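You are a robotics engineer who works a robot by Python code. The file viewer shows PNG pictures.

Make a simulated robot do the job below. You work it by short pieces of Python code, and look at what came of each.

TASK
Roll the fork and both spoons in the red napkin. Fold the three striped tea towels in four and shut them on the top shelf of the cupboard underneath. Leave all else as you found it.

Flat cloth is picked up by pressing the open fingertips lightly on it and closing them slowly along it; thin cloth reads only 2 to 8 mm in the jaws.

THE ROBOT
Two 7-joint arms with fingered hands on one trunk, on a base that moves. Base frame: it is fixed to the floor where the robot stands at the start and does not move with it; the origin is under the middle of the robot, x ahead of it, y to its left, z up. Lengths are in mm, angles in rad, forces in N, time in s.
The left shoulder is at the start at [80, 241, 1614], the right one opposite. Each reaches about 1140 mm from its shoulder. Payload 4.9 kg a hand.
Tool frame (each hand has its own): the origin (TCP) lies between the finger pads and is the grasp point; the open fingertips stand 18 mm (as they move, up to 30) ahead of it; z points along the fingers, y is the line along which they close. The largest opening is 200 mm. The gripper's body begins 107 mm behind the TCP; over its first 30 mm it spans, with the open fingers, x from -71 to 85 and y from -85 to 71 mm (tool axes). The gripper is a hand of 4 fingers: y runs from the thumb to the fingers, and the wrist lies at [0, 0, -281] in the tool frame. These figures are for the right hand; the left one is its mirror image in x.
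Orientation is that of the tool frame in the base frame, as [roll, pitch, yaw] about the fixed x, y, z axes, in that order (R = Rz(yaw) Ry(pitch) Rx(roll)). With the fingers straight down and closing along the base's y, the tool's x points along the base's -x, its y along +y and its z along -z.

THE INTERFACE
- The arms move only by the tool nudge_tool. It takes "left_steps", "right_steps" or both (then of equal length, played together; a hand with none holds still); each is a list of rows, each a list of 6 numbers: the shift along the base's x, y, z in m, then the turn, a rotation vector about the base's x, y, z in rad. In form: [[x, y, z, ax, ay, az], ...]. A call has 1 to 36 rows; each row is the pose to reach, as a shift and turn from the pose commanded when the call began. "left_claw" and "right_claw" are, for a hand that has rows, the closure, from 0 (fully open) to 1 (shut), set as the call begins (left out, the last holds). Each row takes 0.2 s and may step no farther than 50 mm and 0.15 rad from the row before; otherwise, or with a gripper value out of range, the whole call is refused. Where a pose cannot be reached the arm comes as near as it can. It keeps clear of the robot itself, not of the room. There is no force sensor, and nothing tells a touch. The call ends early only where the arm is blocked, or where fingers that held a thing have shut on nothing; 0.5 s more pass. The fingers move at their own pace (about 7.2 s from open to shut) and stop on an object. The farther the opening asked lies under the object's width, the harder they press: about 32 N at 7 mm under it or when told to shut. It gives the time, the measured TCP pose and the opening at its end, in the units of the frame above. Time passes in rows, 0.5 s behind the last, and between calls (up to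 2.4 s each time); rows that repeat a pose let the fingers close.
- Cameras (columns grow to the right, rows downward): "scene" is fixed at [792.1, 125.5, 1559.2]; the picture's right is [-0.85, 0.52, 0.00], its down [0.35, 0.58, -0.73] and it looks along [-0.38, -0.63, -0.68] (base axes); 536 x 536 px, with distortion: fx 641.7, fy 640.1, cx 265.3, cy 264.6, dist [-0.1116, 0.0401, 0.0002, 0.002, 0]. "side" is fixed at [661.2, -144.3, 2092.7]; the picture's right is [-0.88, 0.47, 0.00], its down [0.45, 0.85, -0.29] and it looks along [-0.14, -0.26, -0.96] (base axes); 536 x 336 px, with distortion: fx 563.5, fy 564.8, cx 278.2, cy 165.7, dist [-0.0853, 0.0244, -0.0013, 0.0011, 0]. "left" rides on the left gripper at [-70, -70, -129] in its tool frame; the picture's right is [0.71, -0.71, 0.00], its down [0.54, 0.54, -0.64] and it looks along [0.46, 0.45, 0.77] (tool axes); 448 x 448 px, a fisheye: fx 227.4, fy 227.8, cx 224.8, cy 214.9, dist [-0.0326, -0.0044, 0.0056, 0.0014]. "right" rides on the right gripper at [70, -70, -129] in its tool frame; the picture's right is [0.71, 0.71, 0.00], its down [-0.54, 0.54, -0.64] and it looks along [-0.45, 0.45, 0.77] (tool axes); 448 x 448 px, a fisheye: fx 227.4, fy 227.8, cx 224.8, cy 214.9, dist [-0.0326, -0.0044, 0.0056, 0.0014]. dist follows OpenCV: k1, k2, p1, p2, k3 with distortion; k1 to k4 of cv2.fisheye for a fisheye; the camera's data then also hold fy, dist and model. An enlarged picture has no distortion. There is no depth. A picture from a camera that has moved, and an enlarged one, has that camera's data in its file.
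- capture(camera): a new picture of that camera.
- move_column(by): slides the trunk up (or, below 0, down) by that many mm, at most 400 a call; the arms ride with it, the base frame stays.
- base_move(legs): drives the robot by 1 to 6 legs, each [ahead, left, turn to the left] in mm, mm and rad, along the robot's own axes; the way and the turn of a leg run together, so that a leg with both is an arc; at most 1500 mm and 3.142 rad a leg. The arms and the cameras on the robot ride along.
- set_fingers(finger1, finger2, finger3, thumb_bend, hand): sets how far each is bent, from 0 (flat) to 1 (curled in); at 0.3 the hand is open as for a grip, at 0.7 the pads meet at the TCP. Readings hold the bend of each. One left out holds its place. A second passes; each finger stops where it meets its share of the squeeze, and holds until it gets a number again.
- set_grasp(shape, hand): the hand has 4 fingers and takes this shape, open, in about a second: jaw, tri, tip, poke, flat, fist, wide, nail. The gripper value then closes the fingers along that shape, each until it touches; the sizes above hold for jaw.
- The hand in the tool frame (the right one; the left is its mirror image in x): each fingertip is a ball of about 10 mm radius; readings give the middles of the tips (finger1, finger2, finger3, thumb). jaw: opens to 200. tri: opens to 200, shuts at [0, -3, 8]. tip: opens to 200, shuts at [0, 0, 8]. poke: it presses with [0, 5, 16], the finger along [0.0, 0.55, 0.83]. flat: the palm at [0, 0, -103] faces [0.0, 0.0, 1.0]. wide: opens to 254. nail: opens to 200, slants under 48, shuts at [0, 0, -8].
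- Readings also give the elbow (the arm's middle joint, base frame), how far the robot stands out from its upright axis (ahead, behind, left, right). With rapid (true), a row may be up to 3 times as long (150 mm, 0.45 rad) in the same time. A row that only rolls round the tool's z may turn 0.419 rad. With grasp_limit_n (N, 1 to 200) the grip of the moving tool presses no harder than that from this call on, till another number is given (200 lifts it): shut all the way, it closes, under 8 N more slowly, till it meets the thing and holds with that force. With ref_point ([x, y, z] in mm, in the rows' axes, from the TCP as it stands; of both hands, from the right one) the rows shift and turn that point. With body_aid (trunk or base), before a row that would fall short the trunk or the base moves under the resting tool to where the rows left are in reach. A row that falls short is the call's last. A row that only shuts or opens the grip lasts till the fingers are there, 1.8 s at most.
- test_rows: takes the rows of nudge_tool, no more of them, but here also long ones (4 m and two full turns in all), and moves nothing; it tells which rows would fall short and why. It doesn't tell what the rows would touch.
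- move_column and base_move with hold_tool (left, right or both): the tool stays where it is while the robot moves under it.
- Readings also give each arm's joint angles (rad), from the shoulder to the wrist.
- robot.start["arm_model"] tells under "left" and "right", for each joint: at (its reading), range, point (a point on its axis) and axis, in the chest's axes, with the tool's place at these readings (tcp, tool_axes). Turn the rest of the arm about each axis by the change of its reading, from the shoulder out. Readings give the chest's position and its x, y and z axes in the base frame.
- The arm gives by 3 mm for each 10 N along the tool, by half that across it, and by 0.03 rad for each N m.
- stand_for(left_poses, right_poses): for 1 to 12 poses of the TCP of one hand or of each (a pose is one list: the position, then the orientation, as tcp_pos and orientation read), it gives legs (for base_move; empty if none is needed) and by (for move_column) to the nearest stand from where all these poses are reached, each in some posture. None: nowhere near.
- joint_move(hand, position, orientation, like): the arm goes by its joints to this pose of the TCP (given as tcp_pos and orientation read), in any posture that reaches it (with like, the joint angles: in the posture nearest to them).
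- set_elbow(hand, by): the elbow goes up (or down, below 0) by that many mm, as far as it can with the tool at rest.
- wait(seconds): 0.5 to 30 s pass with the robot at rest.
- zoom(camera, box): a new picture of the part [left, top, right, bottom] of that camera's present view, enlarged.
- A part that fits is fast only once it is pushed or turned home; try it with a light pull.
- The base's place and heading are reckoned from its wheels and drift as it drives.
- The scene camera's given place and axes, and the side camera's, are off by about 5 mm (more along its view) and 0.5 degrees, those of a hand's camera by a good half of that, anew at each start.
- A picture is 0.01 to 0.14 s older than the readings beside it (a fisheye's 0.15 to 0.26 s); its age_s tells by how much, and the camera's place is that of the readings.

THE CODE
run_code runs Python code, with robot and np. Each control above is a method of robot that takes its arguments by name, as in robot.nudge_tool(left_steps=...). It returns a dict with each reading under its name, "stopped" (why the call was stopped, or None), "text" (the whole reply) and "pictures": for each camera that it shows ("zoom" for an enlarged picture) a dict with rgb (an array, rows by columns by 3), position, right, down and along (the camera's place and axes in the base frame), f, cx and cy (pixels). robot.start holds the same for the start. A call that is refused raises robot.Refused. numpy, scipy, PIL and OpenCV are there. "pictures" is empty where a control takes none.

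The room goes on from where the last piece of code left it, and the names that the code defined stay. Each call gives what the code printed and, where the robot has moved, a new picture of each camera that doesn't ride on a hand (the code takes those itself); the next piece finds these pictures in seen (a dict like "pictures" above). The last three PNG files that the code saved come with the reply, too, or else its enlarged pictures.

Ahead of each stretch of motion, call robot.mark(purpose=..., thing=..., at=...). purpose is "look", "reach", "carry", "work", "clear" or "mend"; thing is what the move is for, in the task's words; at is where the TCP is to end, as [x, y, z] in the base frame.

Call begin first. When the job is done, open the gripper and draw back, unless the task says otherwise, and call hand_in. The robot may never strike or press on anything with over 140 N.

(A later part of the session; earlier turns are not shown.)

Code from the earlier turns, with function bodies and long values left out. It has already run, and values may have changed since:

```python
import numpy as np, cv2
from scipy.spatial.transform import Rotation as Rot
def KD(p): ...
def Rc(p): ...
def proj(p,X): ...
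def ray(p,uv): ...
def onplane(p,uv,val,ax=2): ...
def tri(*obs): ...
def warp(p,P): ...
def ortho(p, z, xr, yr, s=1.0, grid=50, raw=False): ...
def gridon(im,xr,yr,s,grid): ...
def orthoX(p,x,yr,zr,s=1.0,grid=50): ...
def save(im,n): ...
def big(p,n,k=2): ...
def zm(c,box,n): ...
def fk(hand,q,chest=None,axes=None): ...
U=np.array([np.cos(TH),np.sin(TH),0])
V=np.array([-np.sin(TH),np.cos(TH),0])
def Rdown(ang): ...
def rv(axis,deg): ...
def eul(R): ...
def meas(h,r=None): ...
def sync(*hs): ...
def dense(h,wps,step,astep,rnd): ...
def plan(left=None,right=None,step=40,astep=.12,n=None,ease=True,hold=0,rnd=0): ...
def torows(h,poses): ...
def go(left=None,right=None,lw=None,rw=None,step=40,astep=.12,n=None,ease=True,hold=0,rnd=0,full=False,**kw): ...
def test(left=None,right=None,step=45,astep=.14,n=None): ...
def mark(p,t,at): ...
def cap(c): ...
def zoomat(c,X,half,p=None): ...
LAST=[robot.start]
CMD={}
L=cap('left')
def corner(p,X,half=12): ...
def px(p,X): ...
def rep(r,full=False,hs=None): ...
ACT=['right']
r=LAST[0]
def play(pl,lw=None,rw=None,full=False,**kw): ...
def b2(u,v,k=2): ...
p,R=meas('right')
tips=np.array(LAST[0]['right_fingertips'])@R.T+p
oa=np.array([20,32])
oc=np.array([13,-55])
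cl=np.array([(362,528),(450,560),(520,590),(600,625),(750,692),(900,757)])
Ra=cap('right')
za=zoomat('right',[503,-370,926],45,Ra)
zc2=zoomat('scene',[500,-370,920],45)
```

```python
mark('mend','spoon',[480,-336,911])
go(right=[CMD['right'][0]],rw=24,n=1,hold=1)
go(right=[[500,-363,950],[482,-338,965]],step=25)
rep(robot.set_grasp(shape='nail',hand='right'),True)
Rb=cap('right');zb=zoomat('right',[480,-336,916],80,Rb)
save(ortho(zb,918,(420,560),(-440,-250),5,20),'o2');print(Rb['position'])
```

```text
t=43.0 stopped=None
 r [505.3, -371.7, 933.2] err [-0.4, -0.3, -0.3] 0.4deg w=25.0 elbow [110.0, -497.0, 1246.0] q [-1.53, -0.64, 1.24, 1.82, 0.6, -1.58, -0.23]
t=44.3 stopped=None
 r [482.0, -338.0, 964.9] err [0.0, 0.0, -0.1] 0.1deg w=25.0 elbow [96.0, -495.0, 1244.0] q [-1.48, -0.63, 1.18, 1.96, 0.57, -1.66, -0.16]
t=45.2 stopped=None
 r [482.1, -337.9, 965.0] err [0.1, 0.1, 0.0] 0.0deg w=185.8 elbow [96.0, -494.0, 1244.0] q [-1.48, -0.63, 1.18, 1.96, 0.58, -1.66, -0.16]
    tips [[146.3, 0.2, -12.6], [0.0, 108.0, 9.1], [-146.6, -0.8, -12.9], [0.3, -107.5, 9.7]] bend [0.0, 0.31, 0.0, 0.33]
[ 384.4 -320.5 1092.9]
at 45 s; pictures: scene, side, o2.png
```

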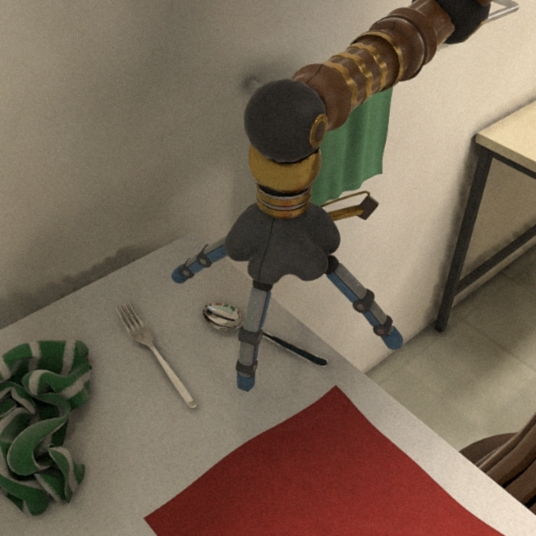

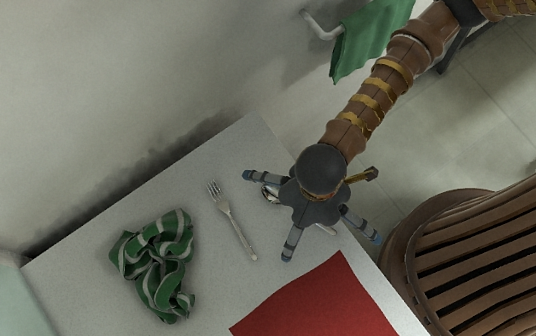

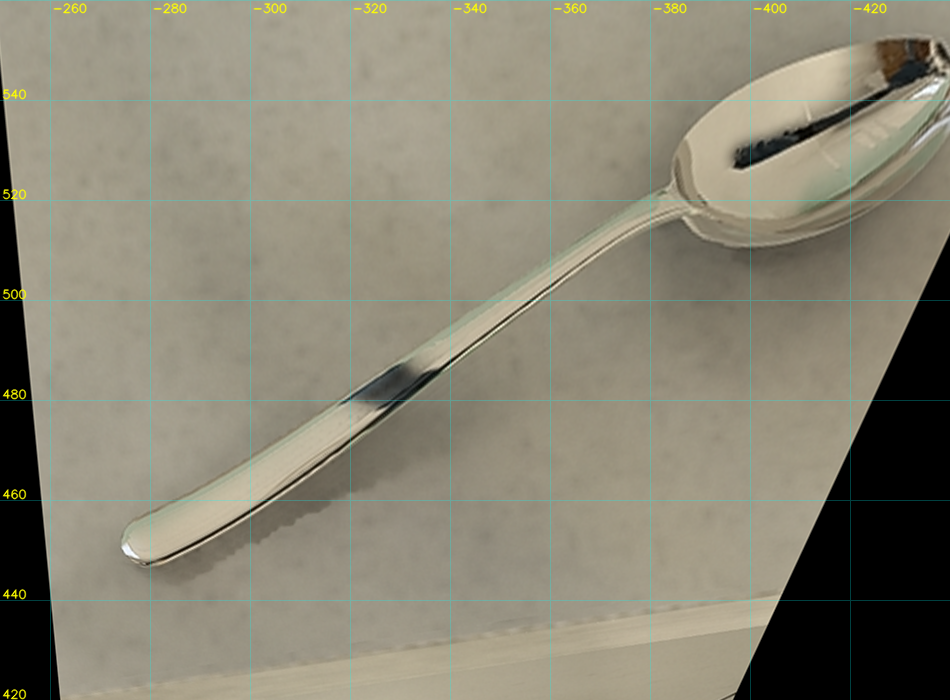

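```python
mark('mend','spoon',[484,-329.5,910])
go(right=[([484,-329.5,940],Rdown(30))],rw=23,n=12,full=True)
go(right=[[484,-329.5,909.5]],step=10,full=True)
go(right=[[484,-329.5,909.5]],rw=0,n=1,hold=1,grasp_limit_n=5,full=True)
Ra=cap('right');za=zoomat('right',[484,-329.5,916],45,Ra);big(za,'z')
zc2=zoomat('scene',[484,-329.5,916],45);big(zc2,'z2',1)
```

```text
t=48.2 stopped=None
 r [484.0, -330.0, 940.2] err [0.0, -0.5, 0.2] 0.3deg w=39.1 elbow [94.0, -480.0, 1235.0] q [-1.47, -0.59, 1.15, 1.91, 0.53, -1.62, -0.09]
    tips [[146.3, 0.2, -12.6], [-0.3, 23.2, -7.6], [-146.6, -0.8, -12.9], [0.4, -28.9, -6.5]] bend [0.0, 0.71, 0.0, 0.55]
t=49.5 stopped=None
 r [483.5, -329.7, 911.6] err [-0.5, -0.2, 2.1] 0.2deg w=23.3 elbow [93.0, -473.0, 1231.0] q [-1.47, -0.58, 1.13, 1.84, 0.51, -1.56, -0.11]
    tips [[146.3, 0.2, -12.6], [-0.1, 21.2, -8.1], [-146.6, -0.8, -12.9], [-0.1, -21.3, -7.8]] bend [0.0, 0.71, 0.0, 0.6]
t=51.2 stopped=None
 r [483.8, -329.3, 911.4] err [-0.2, 0.2, 1.9] 0.3deg w=7.6 elbow [93.0, -473.0, 1231.0] q [-1.47, -0.58, 1.13, 1.84, 0.51, -1.56, -0.11]
    tips [[137.9, -0.7, -6.9], [0.2, 12.5, -9.4], [-138.5, 0.2, -6.9], [-0.5, -12.4, -8.9]] bend [0.1, 0.74, 0.1, 0.63]
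at 51 s; pictures: scene, side, z.png, z2.png
```

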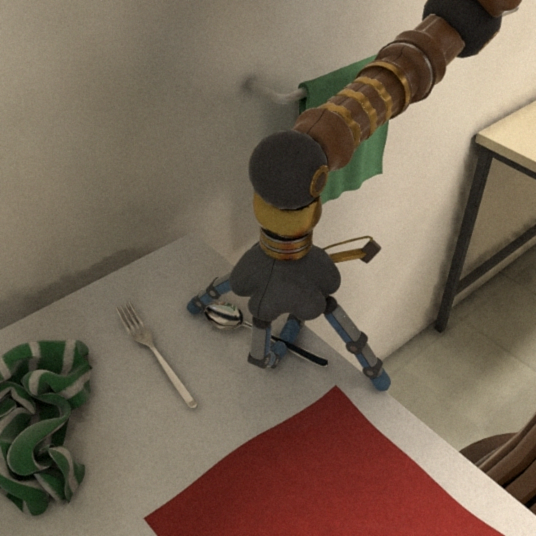

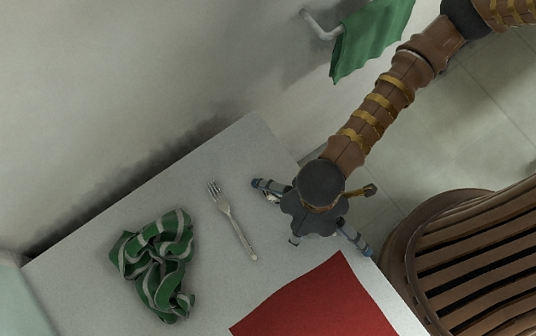

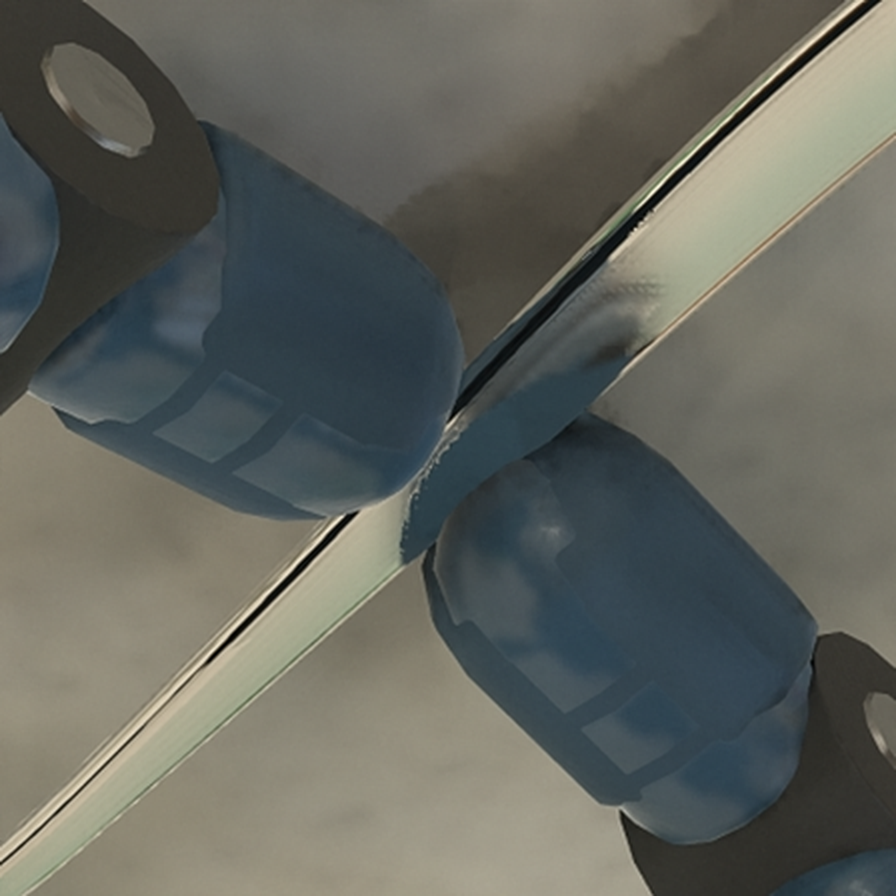

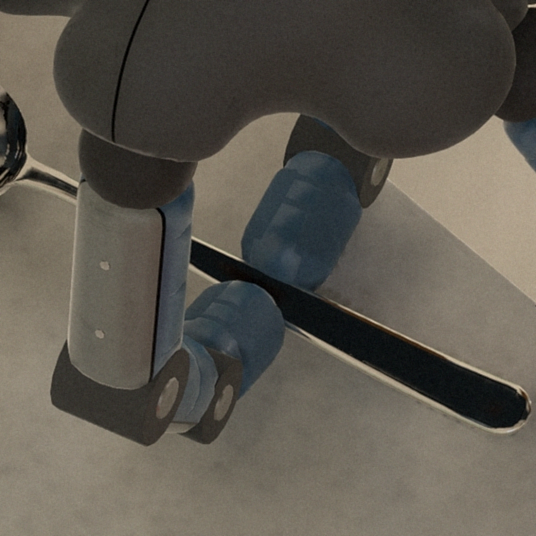

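```python
mark('carry','spoon',[484,-329.5,941])
go(right=[[484,-329.5,941]],step=8,ease=False,full=True)
Rr=cap('right');big(Rr,'right')
zc=zoomat('scene',LAST[0]['right_tcp_pos'],110);big(zc,'z2',1)
```

```text
t=52.5 stopped=None
 r [484.2, -329.3, 941.1] err [0.2, 0.2, 0.1] 0.3deg w=0.8 elbow [95.0, -481.0, 1234.0] q [-1.47, -0.6, 1.15, 1.91, 0.54, -1.63, -0.09]
    tips [[136.3, -0.1, -6.1], [-0.1, 9.4, -9.5], [-137.1, -0.2, -6.3], [-0.3, -9.5, -9.4]] bend [0.12, 0.75, 0.11, 0.65]
at 52 s; pictures: scene, side, right.png, z2.png
```

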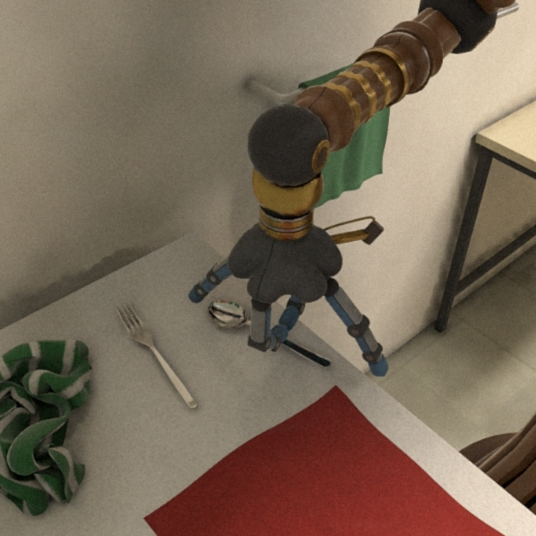

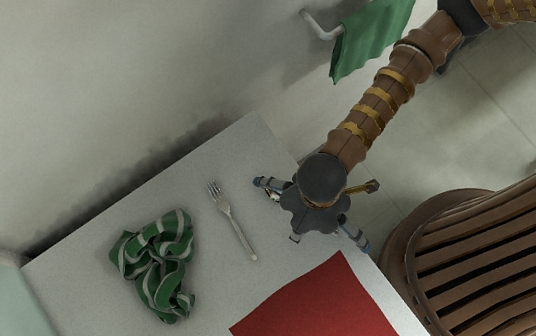

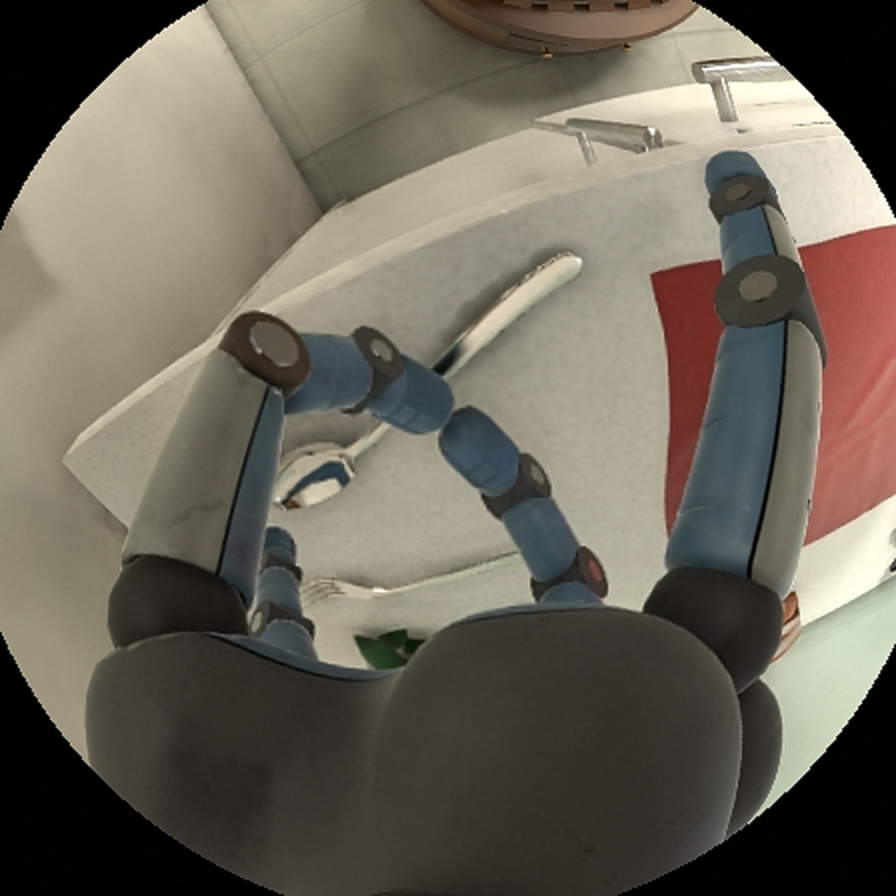

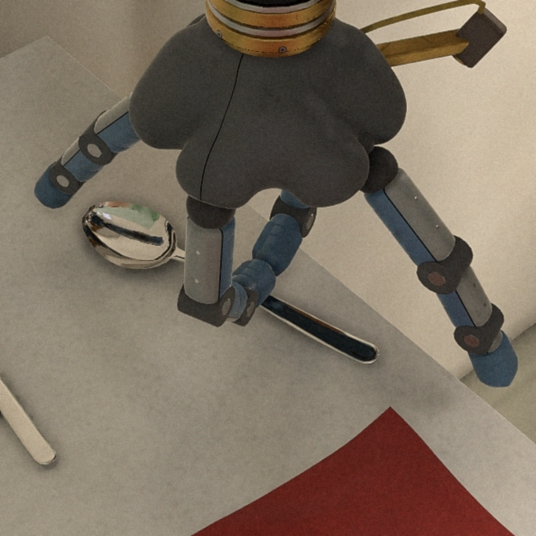

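```python
mark('mend','spoon',[515,-392,929])
go(right=[([505,-375,975],Rdown(0))],step=20,astep=.1)
rep(robot.set_grasp(shape='jaw',hand='right'),True)
Rb=cap('right');zb=zoomat('right',[495,-355,916],85,Rb)
save(ortho(zb,925,(420,570),(-460,-250),5,20),'o2');print(Rb['position'])
```

```text
t=52.9 stopped=stopped in row 1 (right hand): the held thing left the tool; the commanded pose is now the measured one
 r [484.5, -331.2, 942.3] err [-20.5, 43.8, -32.7] 28.8deg w=0.0 elbow [94.0, -479.0, 1234.0] q [-1.47, -0.59, 1.16, 1.91, 0.54, -1.63, -0.08]
t=53.8 stopped=None
 r [484.5, -330.9, 942.2] err [0.0, 0.3, -0.1] 0.0deg w=192.8 elbow [94.0, -479.0, 1234.0] q [-1.47, -0.59, 1.16, 1.91, 0.54, -1.63, -0.08]
    tips [[110.2, -0.1, 8.5], [-0.6, 100.1, 10.6], [-111.7, 0.0, 8.9], [0.1, -102.4, 10.2]] bend [0.3, 0.34, 0.29, 0.32]
[ 389.1 -303.5 1070.2]
at 54 s; pictures: scene, side, o2.png
```

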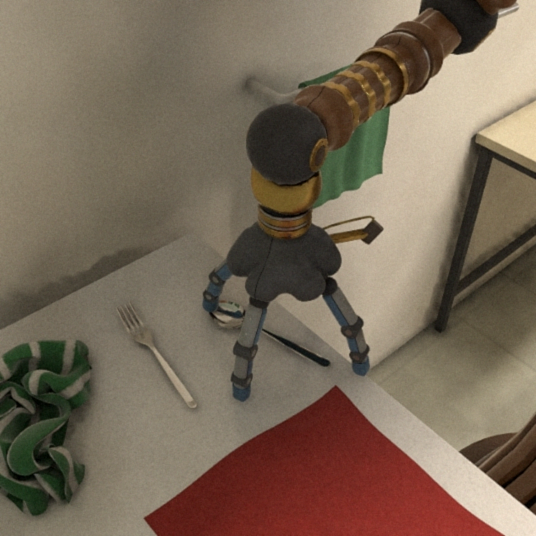

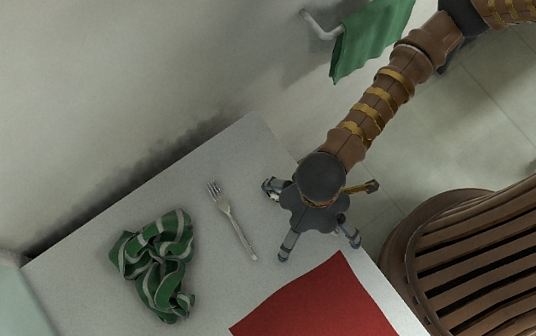

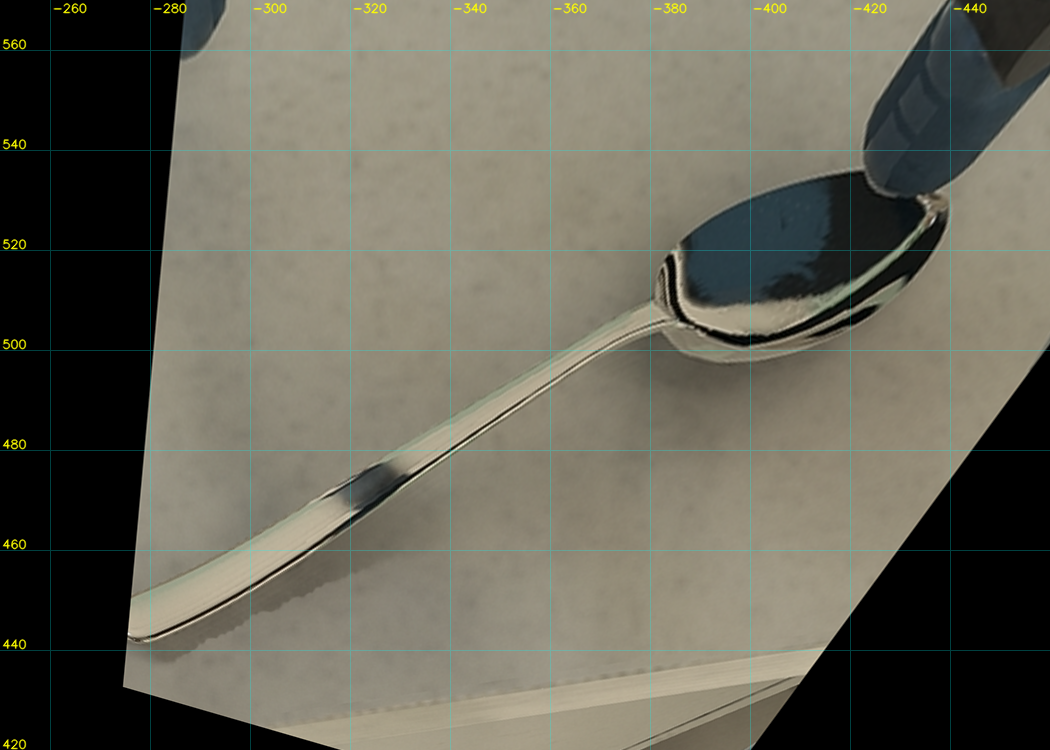

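```python
class Stop(Exception): pass
_play=play
def play(pl,lw=None,rw=None,full=False,**kw):
    r=_play(pl,lw,rw,full,**kw)
    if r['stopped']: raise Stop(r['stopped'])
    return r
mark('mend','spoon',[512.7,-390.3,929])
go(right=[[490,-340,958],([512.7,-390.3,958],Rdown(-17))],rw=66,n=11)
go(right=[[512.7,-390.3,928.5]],step=12)
go(right=[[512.7,-390.3,928.5]],rw=0,n=1,hold=1,grasp_limit_n=10,full=True)
Ra=cap('right');za=zoomat('right',[510,-385,925],70,Ra);big(za,'z')
zc2=zoomat('scene',[500,-370,925],70);big(zc2,'z2',1)
```

```text
t=56.6 stopped=None
 r [512.6, -390.5, 957.4] err [-0.1, -0.2, -0.6] 0.3deg w=68.7 elbow [99.0, -414.0, 1200.0] q [-1.44, -0.4, 1.43, 1.83, 0.41, -1.76, 0.4]
t=57.8 stopped=None
 r [512.6, -390.2, 929.9] err [-0.1, 0.1, 1.4] 0.1deg w=65.7 elbow [96.0, -409.0, 1198.0] q [-1.42, -0.39, 1.4, 1.78, 0.39, -1.7, 0.38]
t=60.7 stopped=None
 r [512.6, -390.6, 928.6] err [-0.1, -0.3, 0.1] 0.1deg w=22.9 elbow [96.0, -409.0, 1198.0] q [-1.42, -0.39, 1.4, 1.78, 0.39, -1.7, 0.38]
    tips [[11.2, 3.0, 4.6], [-0.3, 22.8, 3.3], [-22.6, -1.2, 3.1], [0.5, -7.7, 5.2]] bend [0.71, 0.66, 0.67, 0.68]
at 61 s; pictures: scene, side, z.png, z2.png
```

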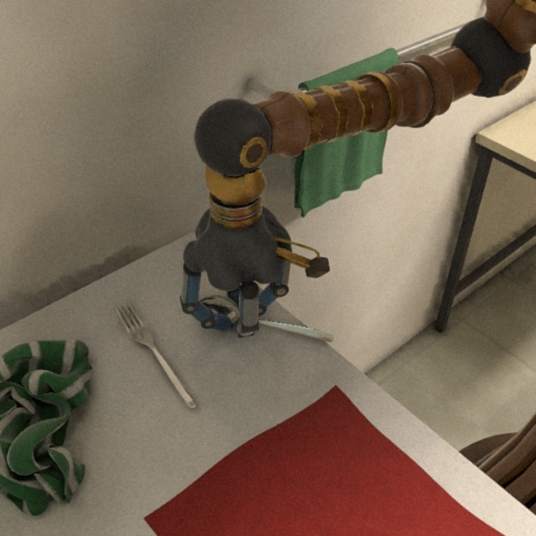

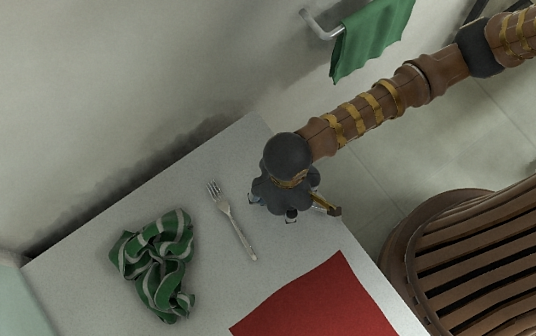

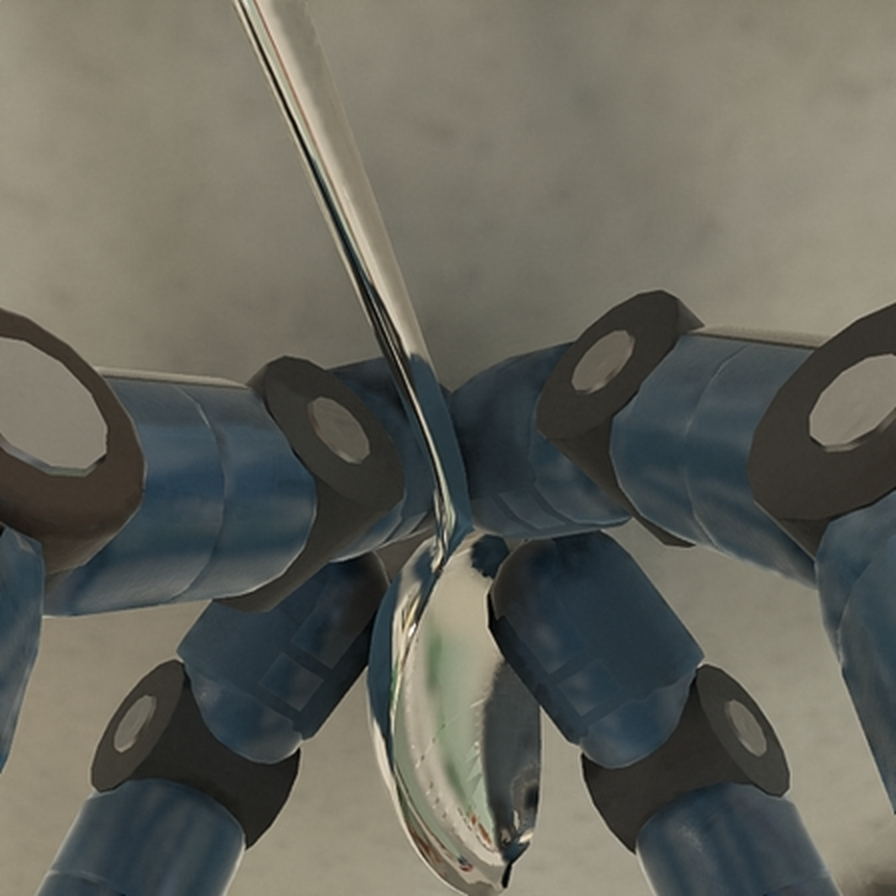

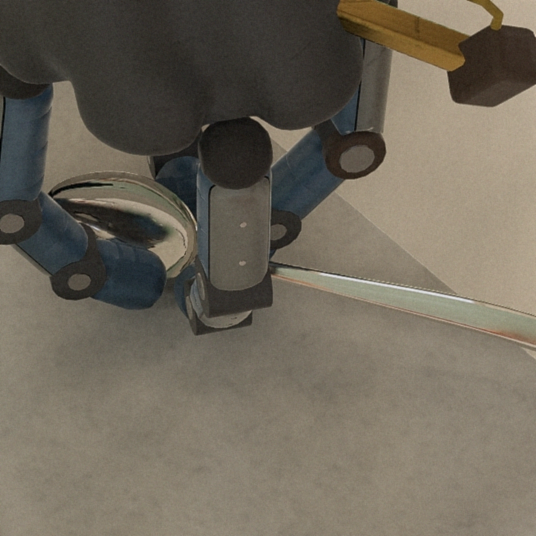

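```python
mark('carry','spoon',[512.7,-390.3,962])
go(right=[[512.7,-390.3,962]],step=9,ease=False,full=True)
Rr=cap('right');big(Rr,'right')
zc=zoomat('scene',LAST[0]['right_tcp_pos'],130);big(zc,'z2',1)
```

```text
t=62.0 stopped=None
 r [512.2, -390.4, 961.6] err [-0.5, -0.1, -0.4] 0.1deg w=17.6 elbow [98.0, -413.0, 1200.0] q [-1.44, -0.4, 1.43, 1.85, 0.4, -1.77, 0.39]
    tips [[9.8, 4.1, 5.5], [0.2, 19.8, 3.0], [-18.6, 0.5, 2.1], [0.3, -6.5, 6.6]] bend [0.71, 0.68, 0.69, 0.69]
at 62 s; pictures: scene, side, right.png, z2.png
```

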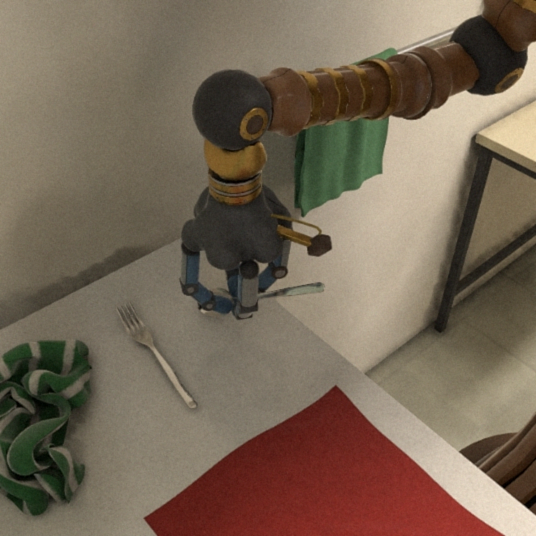

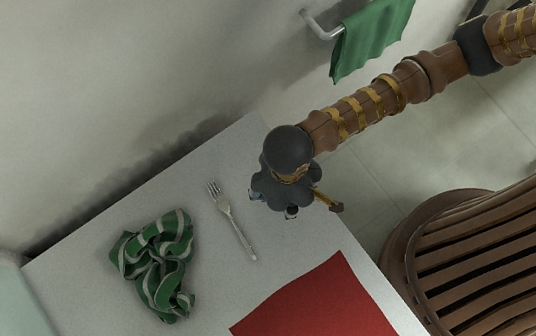

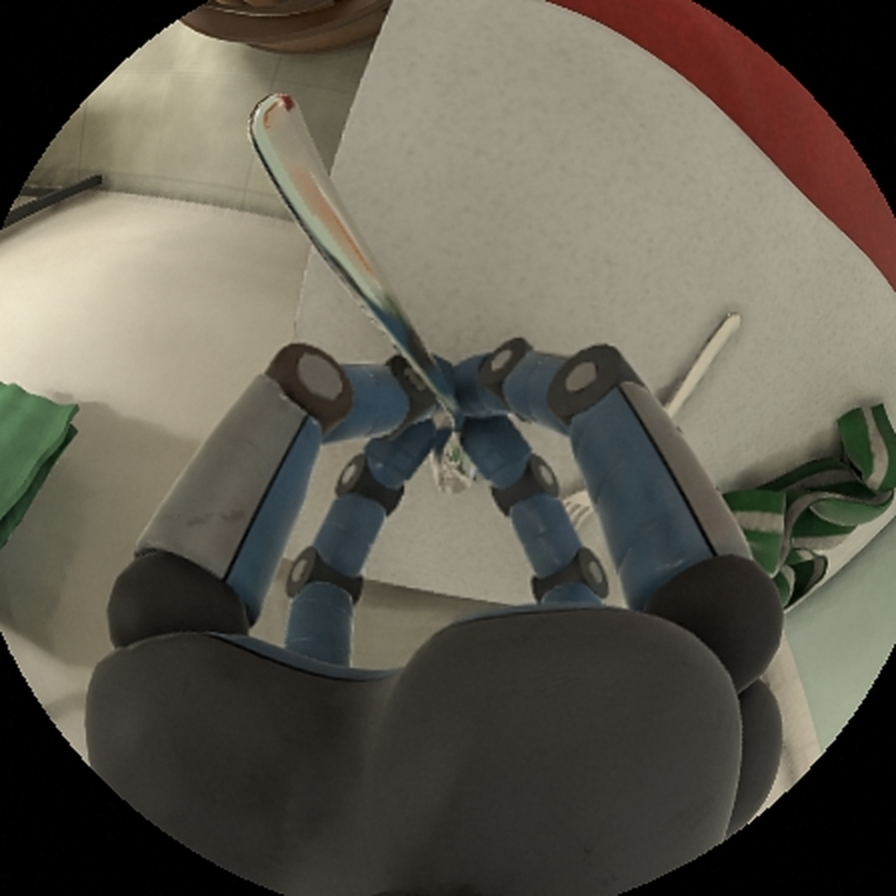

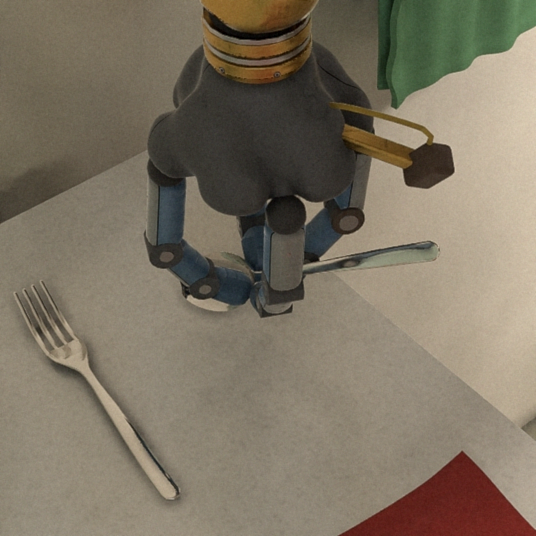

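```python
print('handle end',tri((Rr,b2(275,98)),(zc,(440,250))))
print('neck',tri((Rr,b2(457,425)),(zc,(255,272))))
print('bowl tip',tri((Rr,b2(455,490)),(zc,(184,296))))
zc2=zoomat('scene',np.array(LAST[0]['right_tcp_pos'])+[5,-15,-15],45);big(zc2,'z2',2)
zr=zoomat('right',np.array(LAST[0]['right_tcp_pos'])+[5,-10,-10],38,Rr);big(zr,'z')
```

```text
handle end (array([ 435.9, -312.6, 1004.4]), [2.1, 2.1])
neck (array([ 519.8, -399.2,  954.4]), [0.8, 0.8])
bowl tip (array([ 552.1, -449.8,  919.4]), [12.1, 12.1])
at 62 s; pictures: z2.png, z.png
```

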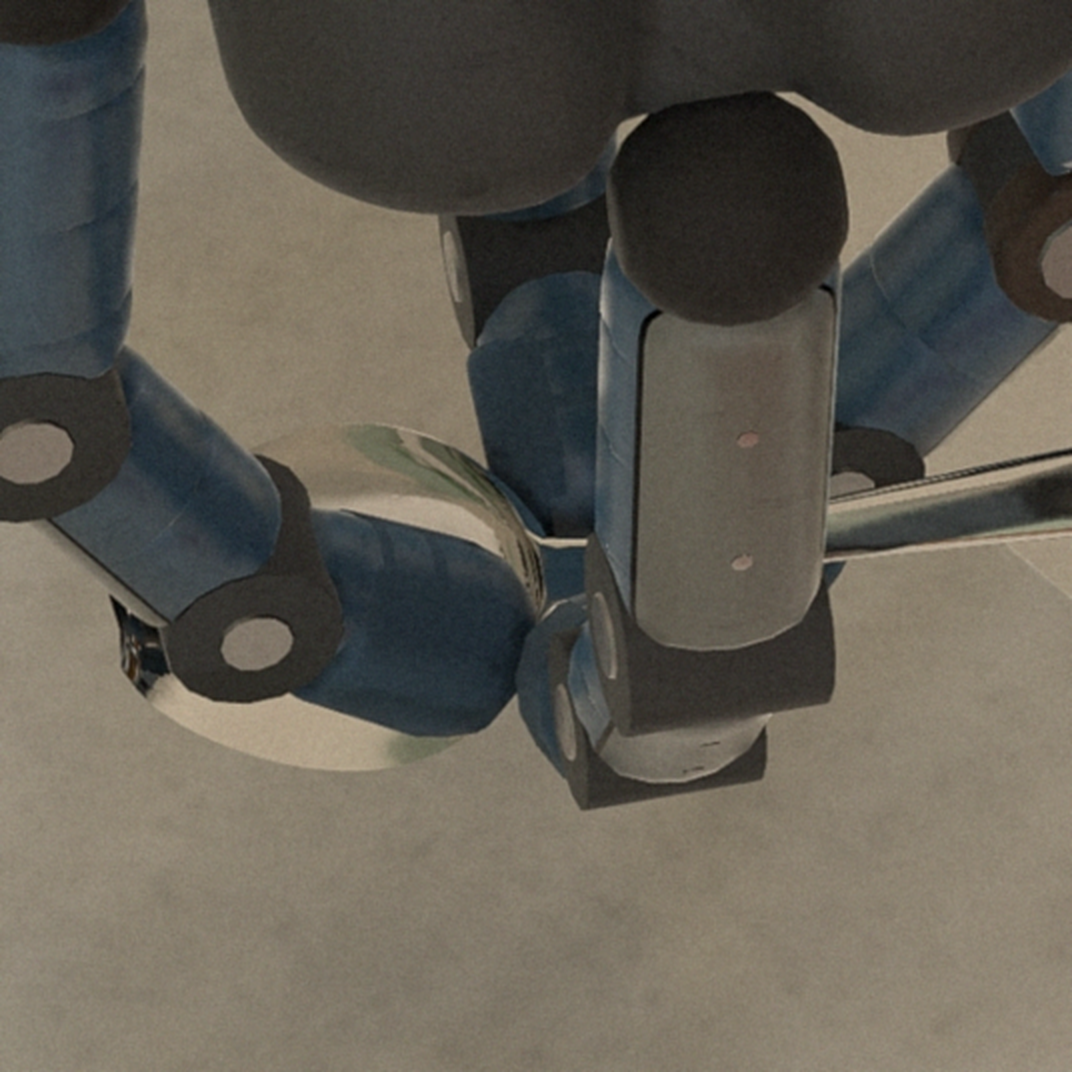

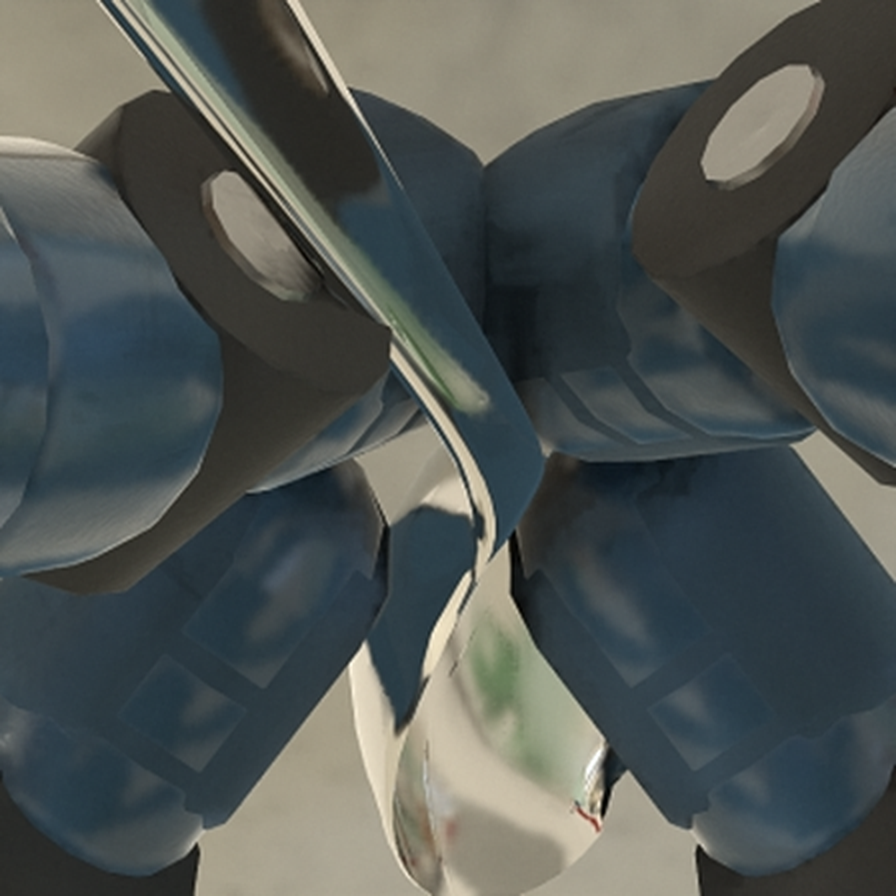

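```python
Rrel=rv(V,-20)@rv(U,-17)@Rdown(-51)
tgt=np.array([539,-110,947.])
mark('carry','spoon',tgt)
go(right=[([516,-360,975],Rdown(-22)),([537,-130,972],Rrel),(tgt,Rrel)],step=32,astep=.1,rnd=1,full=True)
Rr=cap('right');big(Rr,'right')
```

```text
t=64.8 stopped=None
 r [538.6, -111.8, 949.4] err [-0.4, -1.8, 2.4] 0.3deg w=16.0 elbow [99.0, -286.0, 1167.0] q [-1.35, -0.16, 0.74, 1.87, -0.32, -1.59, 1.54]
    tips [[9.3, 4.9, 6.0], [-0.4, 18.8, 2.3], [-17.0, -0.2, 1.4], [-0.6, -5.7, 6.1]] bend [0.71, 0.69, 0.7, 0.69]
at 65 s; pictures: scene, side, right.png
```

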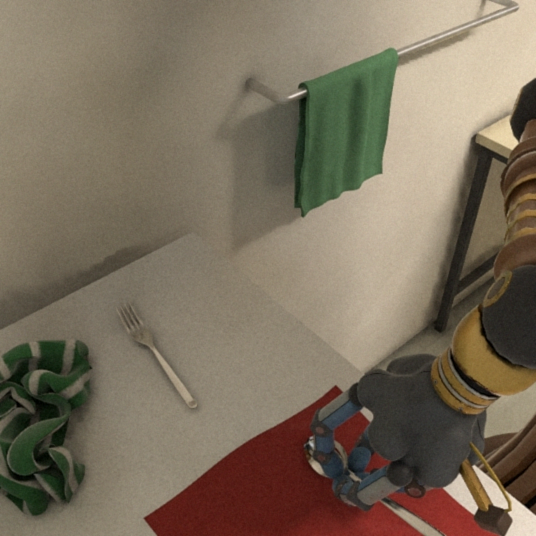

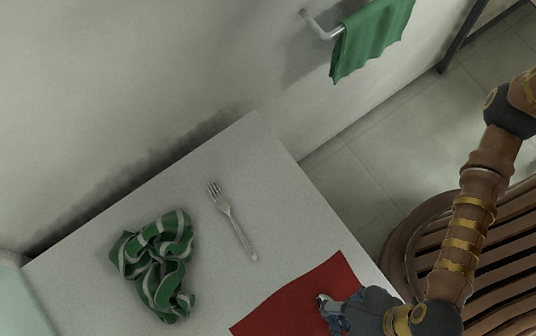

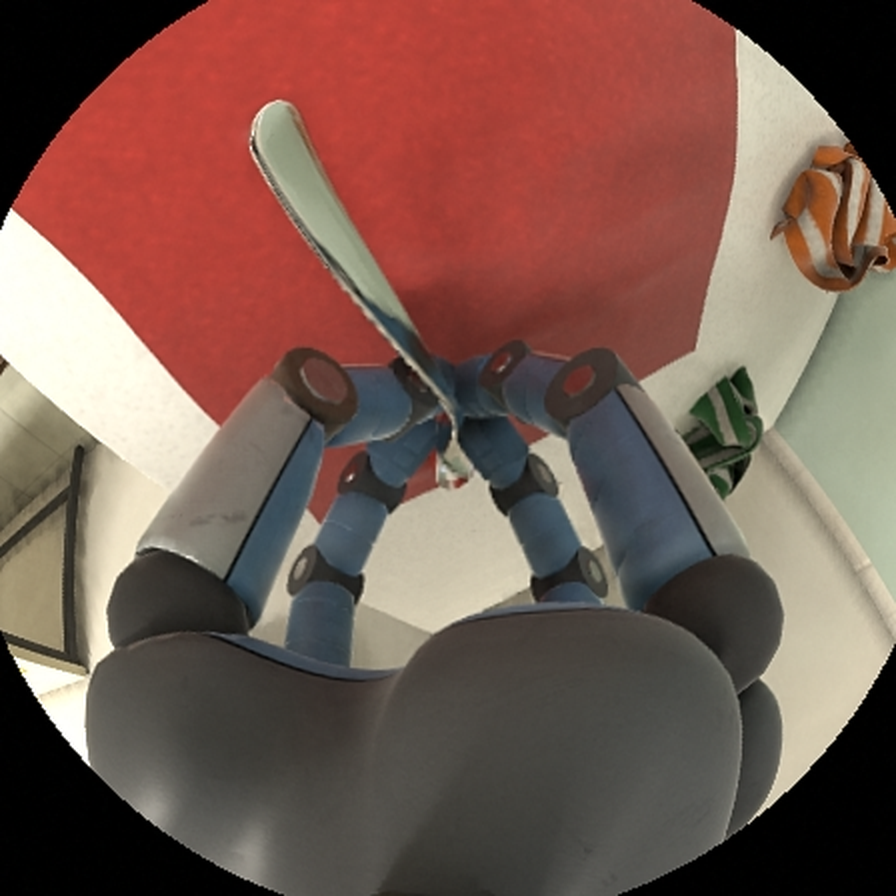

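```python
mark('clear','spoon',[560,-170,1010])
go(right=[CMD['right'][0]],rw=56,n=1,hold=1,full=True)
go(right=[CMD['right'][0]+[-3,3,30],([560,-170,1020],Rdown(-43))],step=30,rnd=1)
Rr=cap('right');big(Rr,'right')
save(ortho(Rr,915,(400,760),(-300,120),2.4,50),'o1')
```

```text
t=66.0 stopped=None
 r [538.5, -112.1, 949.5] err [-0.5, -2.1, 2.5] 0.3deg w=55.9 elbow [99.0, -286.0, 1167.0] q [-1.35, -0.16, 0.74, 1.88, -0.31, -1.59, 1.54]
    tips [[37.0, -0.2, 7.9], [-0.1, 37.8, 8.8], [-38.5, 0.7, 7.7], [0.1, -38.7, 7.2]] bend [0.59, 0.59, 0.59, 0.59]
t=67.4 stopped=None
 r [548.1, -143.5, 1003.2] err [-11.9, 26.5, -16.8] 12.4deg w=55.6 elbow [117.0, -235.0, 1166.0] q [-1.22, -0.02, 0.91, 1.96, -0.14, -1.81, 1.1]
at 67 s; pictures: scene, side, right.png, o1.png
```

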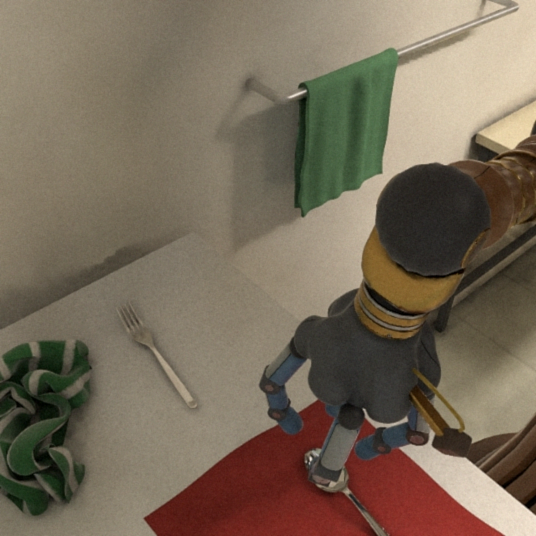

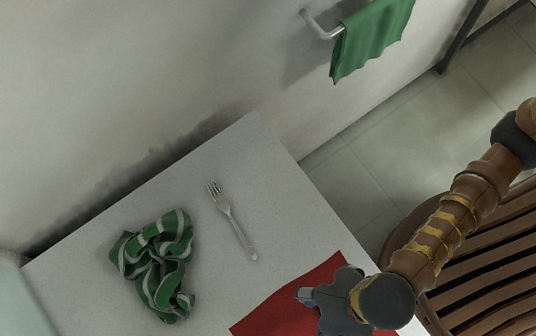

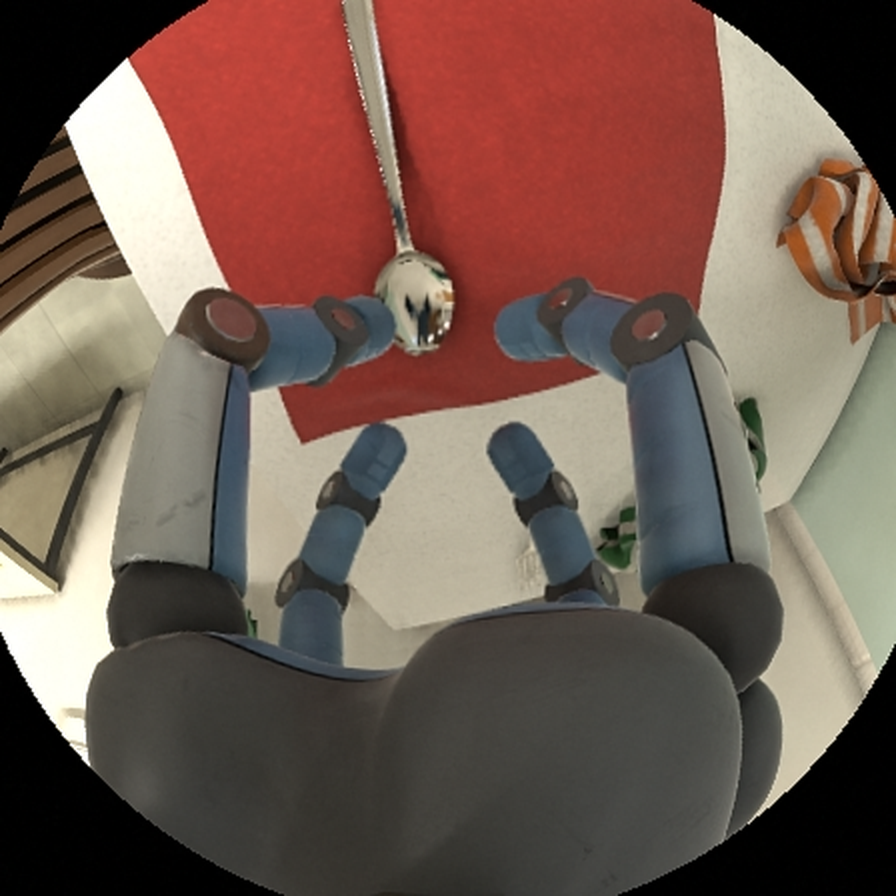

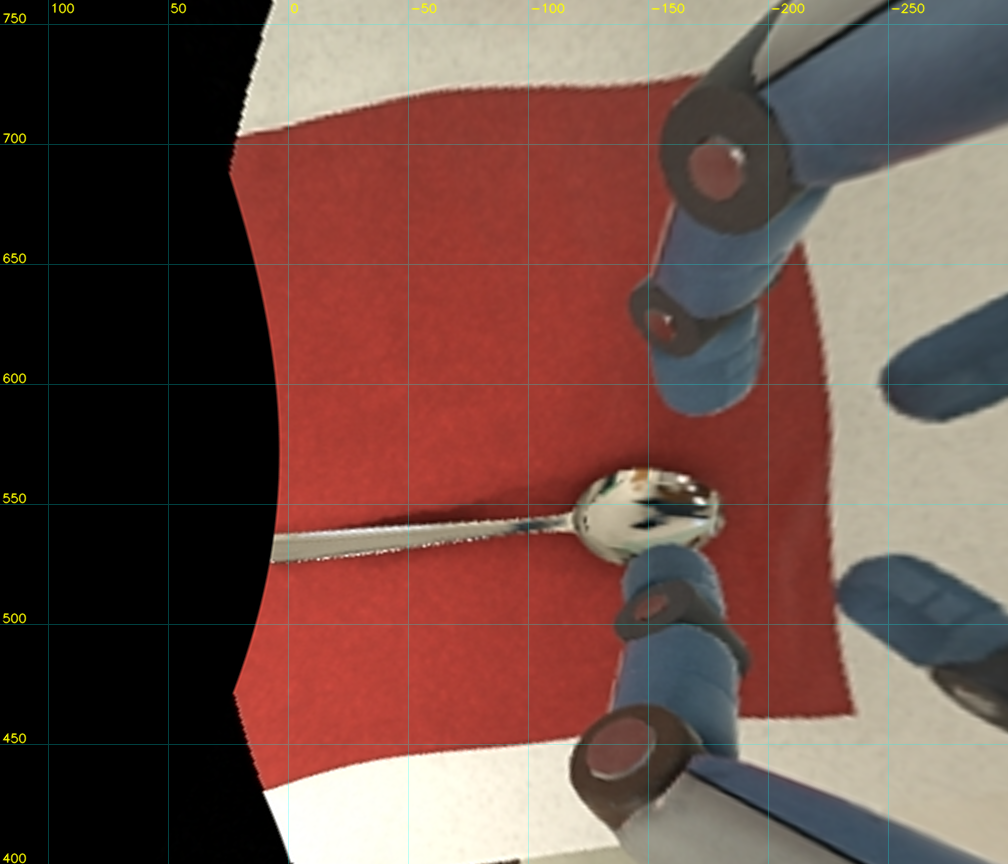

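```python
print(LAST[0]['text'])
print(robot.test_rows(right_steps=[[0,0,0,0,0,0]])['text'])
```

```text
t: 67.4
left_tcp_pos: [438.1, 151.1, 1170.4]
left_orientation: [-3.138, -0.004, 1.712]
left_gripper_width: 19.3
left_shape: nail
left_bend: [0.0, 0.72, 0.0, 0.61]
left_fingertips: [[-146.5, 0.7, -13.0], [-0.2, 19.1, -7.9], [145.6, 0.6, -13.0], [0.3, -19.4, -7.2]]
left_joint angles: [-1.477, 1.129, 1.836, 2.374, -1.08, -1.714, -0.78]
left_elbow: [157.0, -153.0, 1412.0]
right_tcp_pos: [548.1, -143.5, 1003.2]
right_orientation: [2.95, -0.058, 0.742]
right_gripper_width: 55.6
right_shape: jaw
right_bend: [0.59, 0.59, 0.59, 0.59]
right_fingertips: [[37.0, -0.2, 7.9], [-0.1, 37.8, 8.8], [-38.5, 0.7, 7.7], [0.1, -38.7, 7.2]]
right_joint angles: [-1.215, -0.016, 0.909, 1.958, -0.143, -1.81, 1.098]
right_elbow: [117.0, -235.0, 1166.0]
right hand out of reach, approached as far as the arm can: row 5 (row 5: the arm would meet the other arm; short by 17.0 mm and 0.105 rad)
right joints allow a turn about the tool's z of: [1.745, -4.014]
trunk travel left (down, up): [-632.0, 208.0]
robot x, y, heading: [-3.2, -0.6, 0.0]
stands out: [610.0, 300.0, 330.0, 340.0]
chest position: [4.0, -1.7, 1613.3]
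chest axes: [[1.0, 0.0, -0.0024], [0.0, 1.0, 0.0011], [0.0024, -0.0011, 1.0]]
every row is in reach
right fingertips at the last pose, as now bent (base frame): [[577.0, -120.0, 997.0], [575.0, -172.0, 1002.0], [522.0, -170.0, 993.0], [525.0, -117.0, 987.0]]
at 67 s; pictures: scene, side
```

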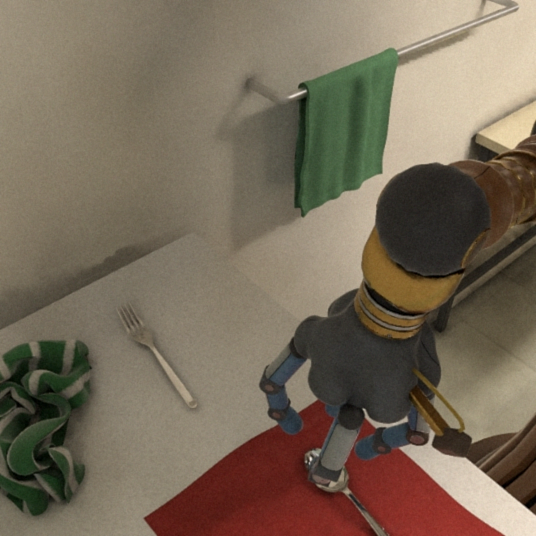

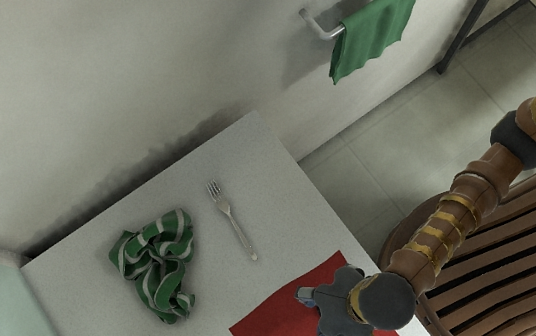

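```python
def play(pl,lw=None,rw=None,full=False,**kw):
    N=len(next(iter(pl.values())));i=0
    ACT[:]=list(pl.keys())
    while i<N:
        k=min(36,N-i)
        for h in pl:
            for j in range(k):
                if Rot.from_matrix(pl[h][i+j][1]@CMD[h][1].T).magnitude()>2.95: k=j;break
        a={h+'_steps':torows(h,pl[h][i:i+k]) for h in pl}
        if i==0:
            if lw is not None: a['left_claw']=float(np.clip(1-lw/200,0,1))
            if rw is not None: a['right_claw']=float(np.clip(1-rw/200,0,1))
        r=robot.nudge_tool(**a,**kw)
        for h in pl: CMD[h]=pl[h][i+k-1]
        i+=k
        extra=[l for l in r['text'].split('\n') if 'reach' in l or 'short' in l or 'block' in l]
        if r['stopped'] or extra:
            rep(r,full);print(extra);sync(*pl.keys());raise Stop(str(r['stopped'])+str(extra))
    return rep(r,full)
sync('right')
mark('reach','fork',[637,-404,975])
go(right=[([600,-280,1000],Rdown(-42.4)),[637,-404,975]],rw=44,step=38,rnd=1)
Rr=cap('right');zr=zoomat('right',[637,-400,918],75,Rr)
save(ortho(zr,922,(590,690),(-510,-290),5,20),'o1');print(Rr['position'])
qlike=[-1.0,-0.6,1.0,1.9,0.5,-1.7,0.6]
mark('reach','spoon',[468,165,1010])
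Rl=Rdown(52)
r=robot.joint_move(hand='left',position=[468,165,1010],orientation=eul(Rl),like=qlike);CMD['left']=(np.array([468,165,1010.]),Rl);rep(r,hs=['left'])
rep(robot.set_grasp(shape='jaw',hand='left'),hs=['left'])
L=cap('left');big(L,'left')
```

```text
t=68.0 stopped=None
 r [549.6, -146.0, 1003.3] err [-87.4, 258.0, 28.3] 12.8deg w=48.3 elbow [117.0, -235.0, 1166.0] q [-1.21, -0.01, 0.91, 1.96, -0.14, -1.81, 1.09]
['right hand out of reach, approached as far as the arm can: row 1 (row 1: the arm would meet the other arm; short by 20.0 mm and 0.017 rad)']
Traceback (most recent call last):
  File "code34", line 23, in <module>
    go(right=[([600,-280,1000],Rdown(-42.4)),[637,-404,975]],rw=44,step=38,rnd=1)
    ~~^^^^^^^^^^^^^^^^^^^^^^^^^^^^^^^^^^^^^^^^^^^^^^^^^^^^^^^^^^^^^^^^^^^^^^^^^^^
  File "code34", line 19, in play
    rep(r,full);print(extra);sync(*pl.keys());raise Stop(str(r['stopped'])+str(extra))
                                              ^^^^^^^^^^^^^^^^^^^^^^^^^^^^^^^^^^^^^^^^
Stop: None['right hand out of reach, approached as far as the arm can: row 1 (row 1: the arm would meet the other arm; short by 20.0 mm and 0.017 rad)']
at 68 s; pictures: scene, side
```

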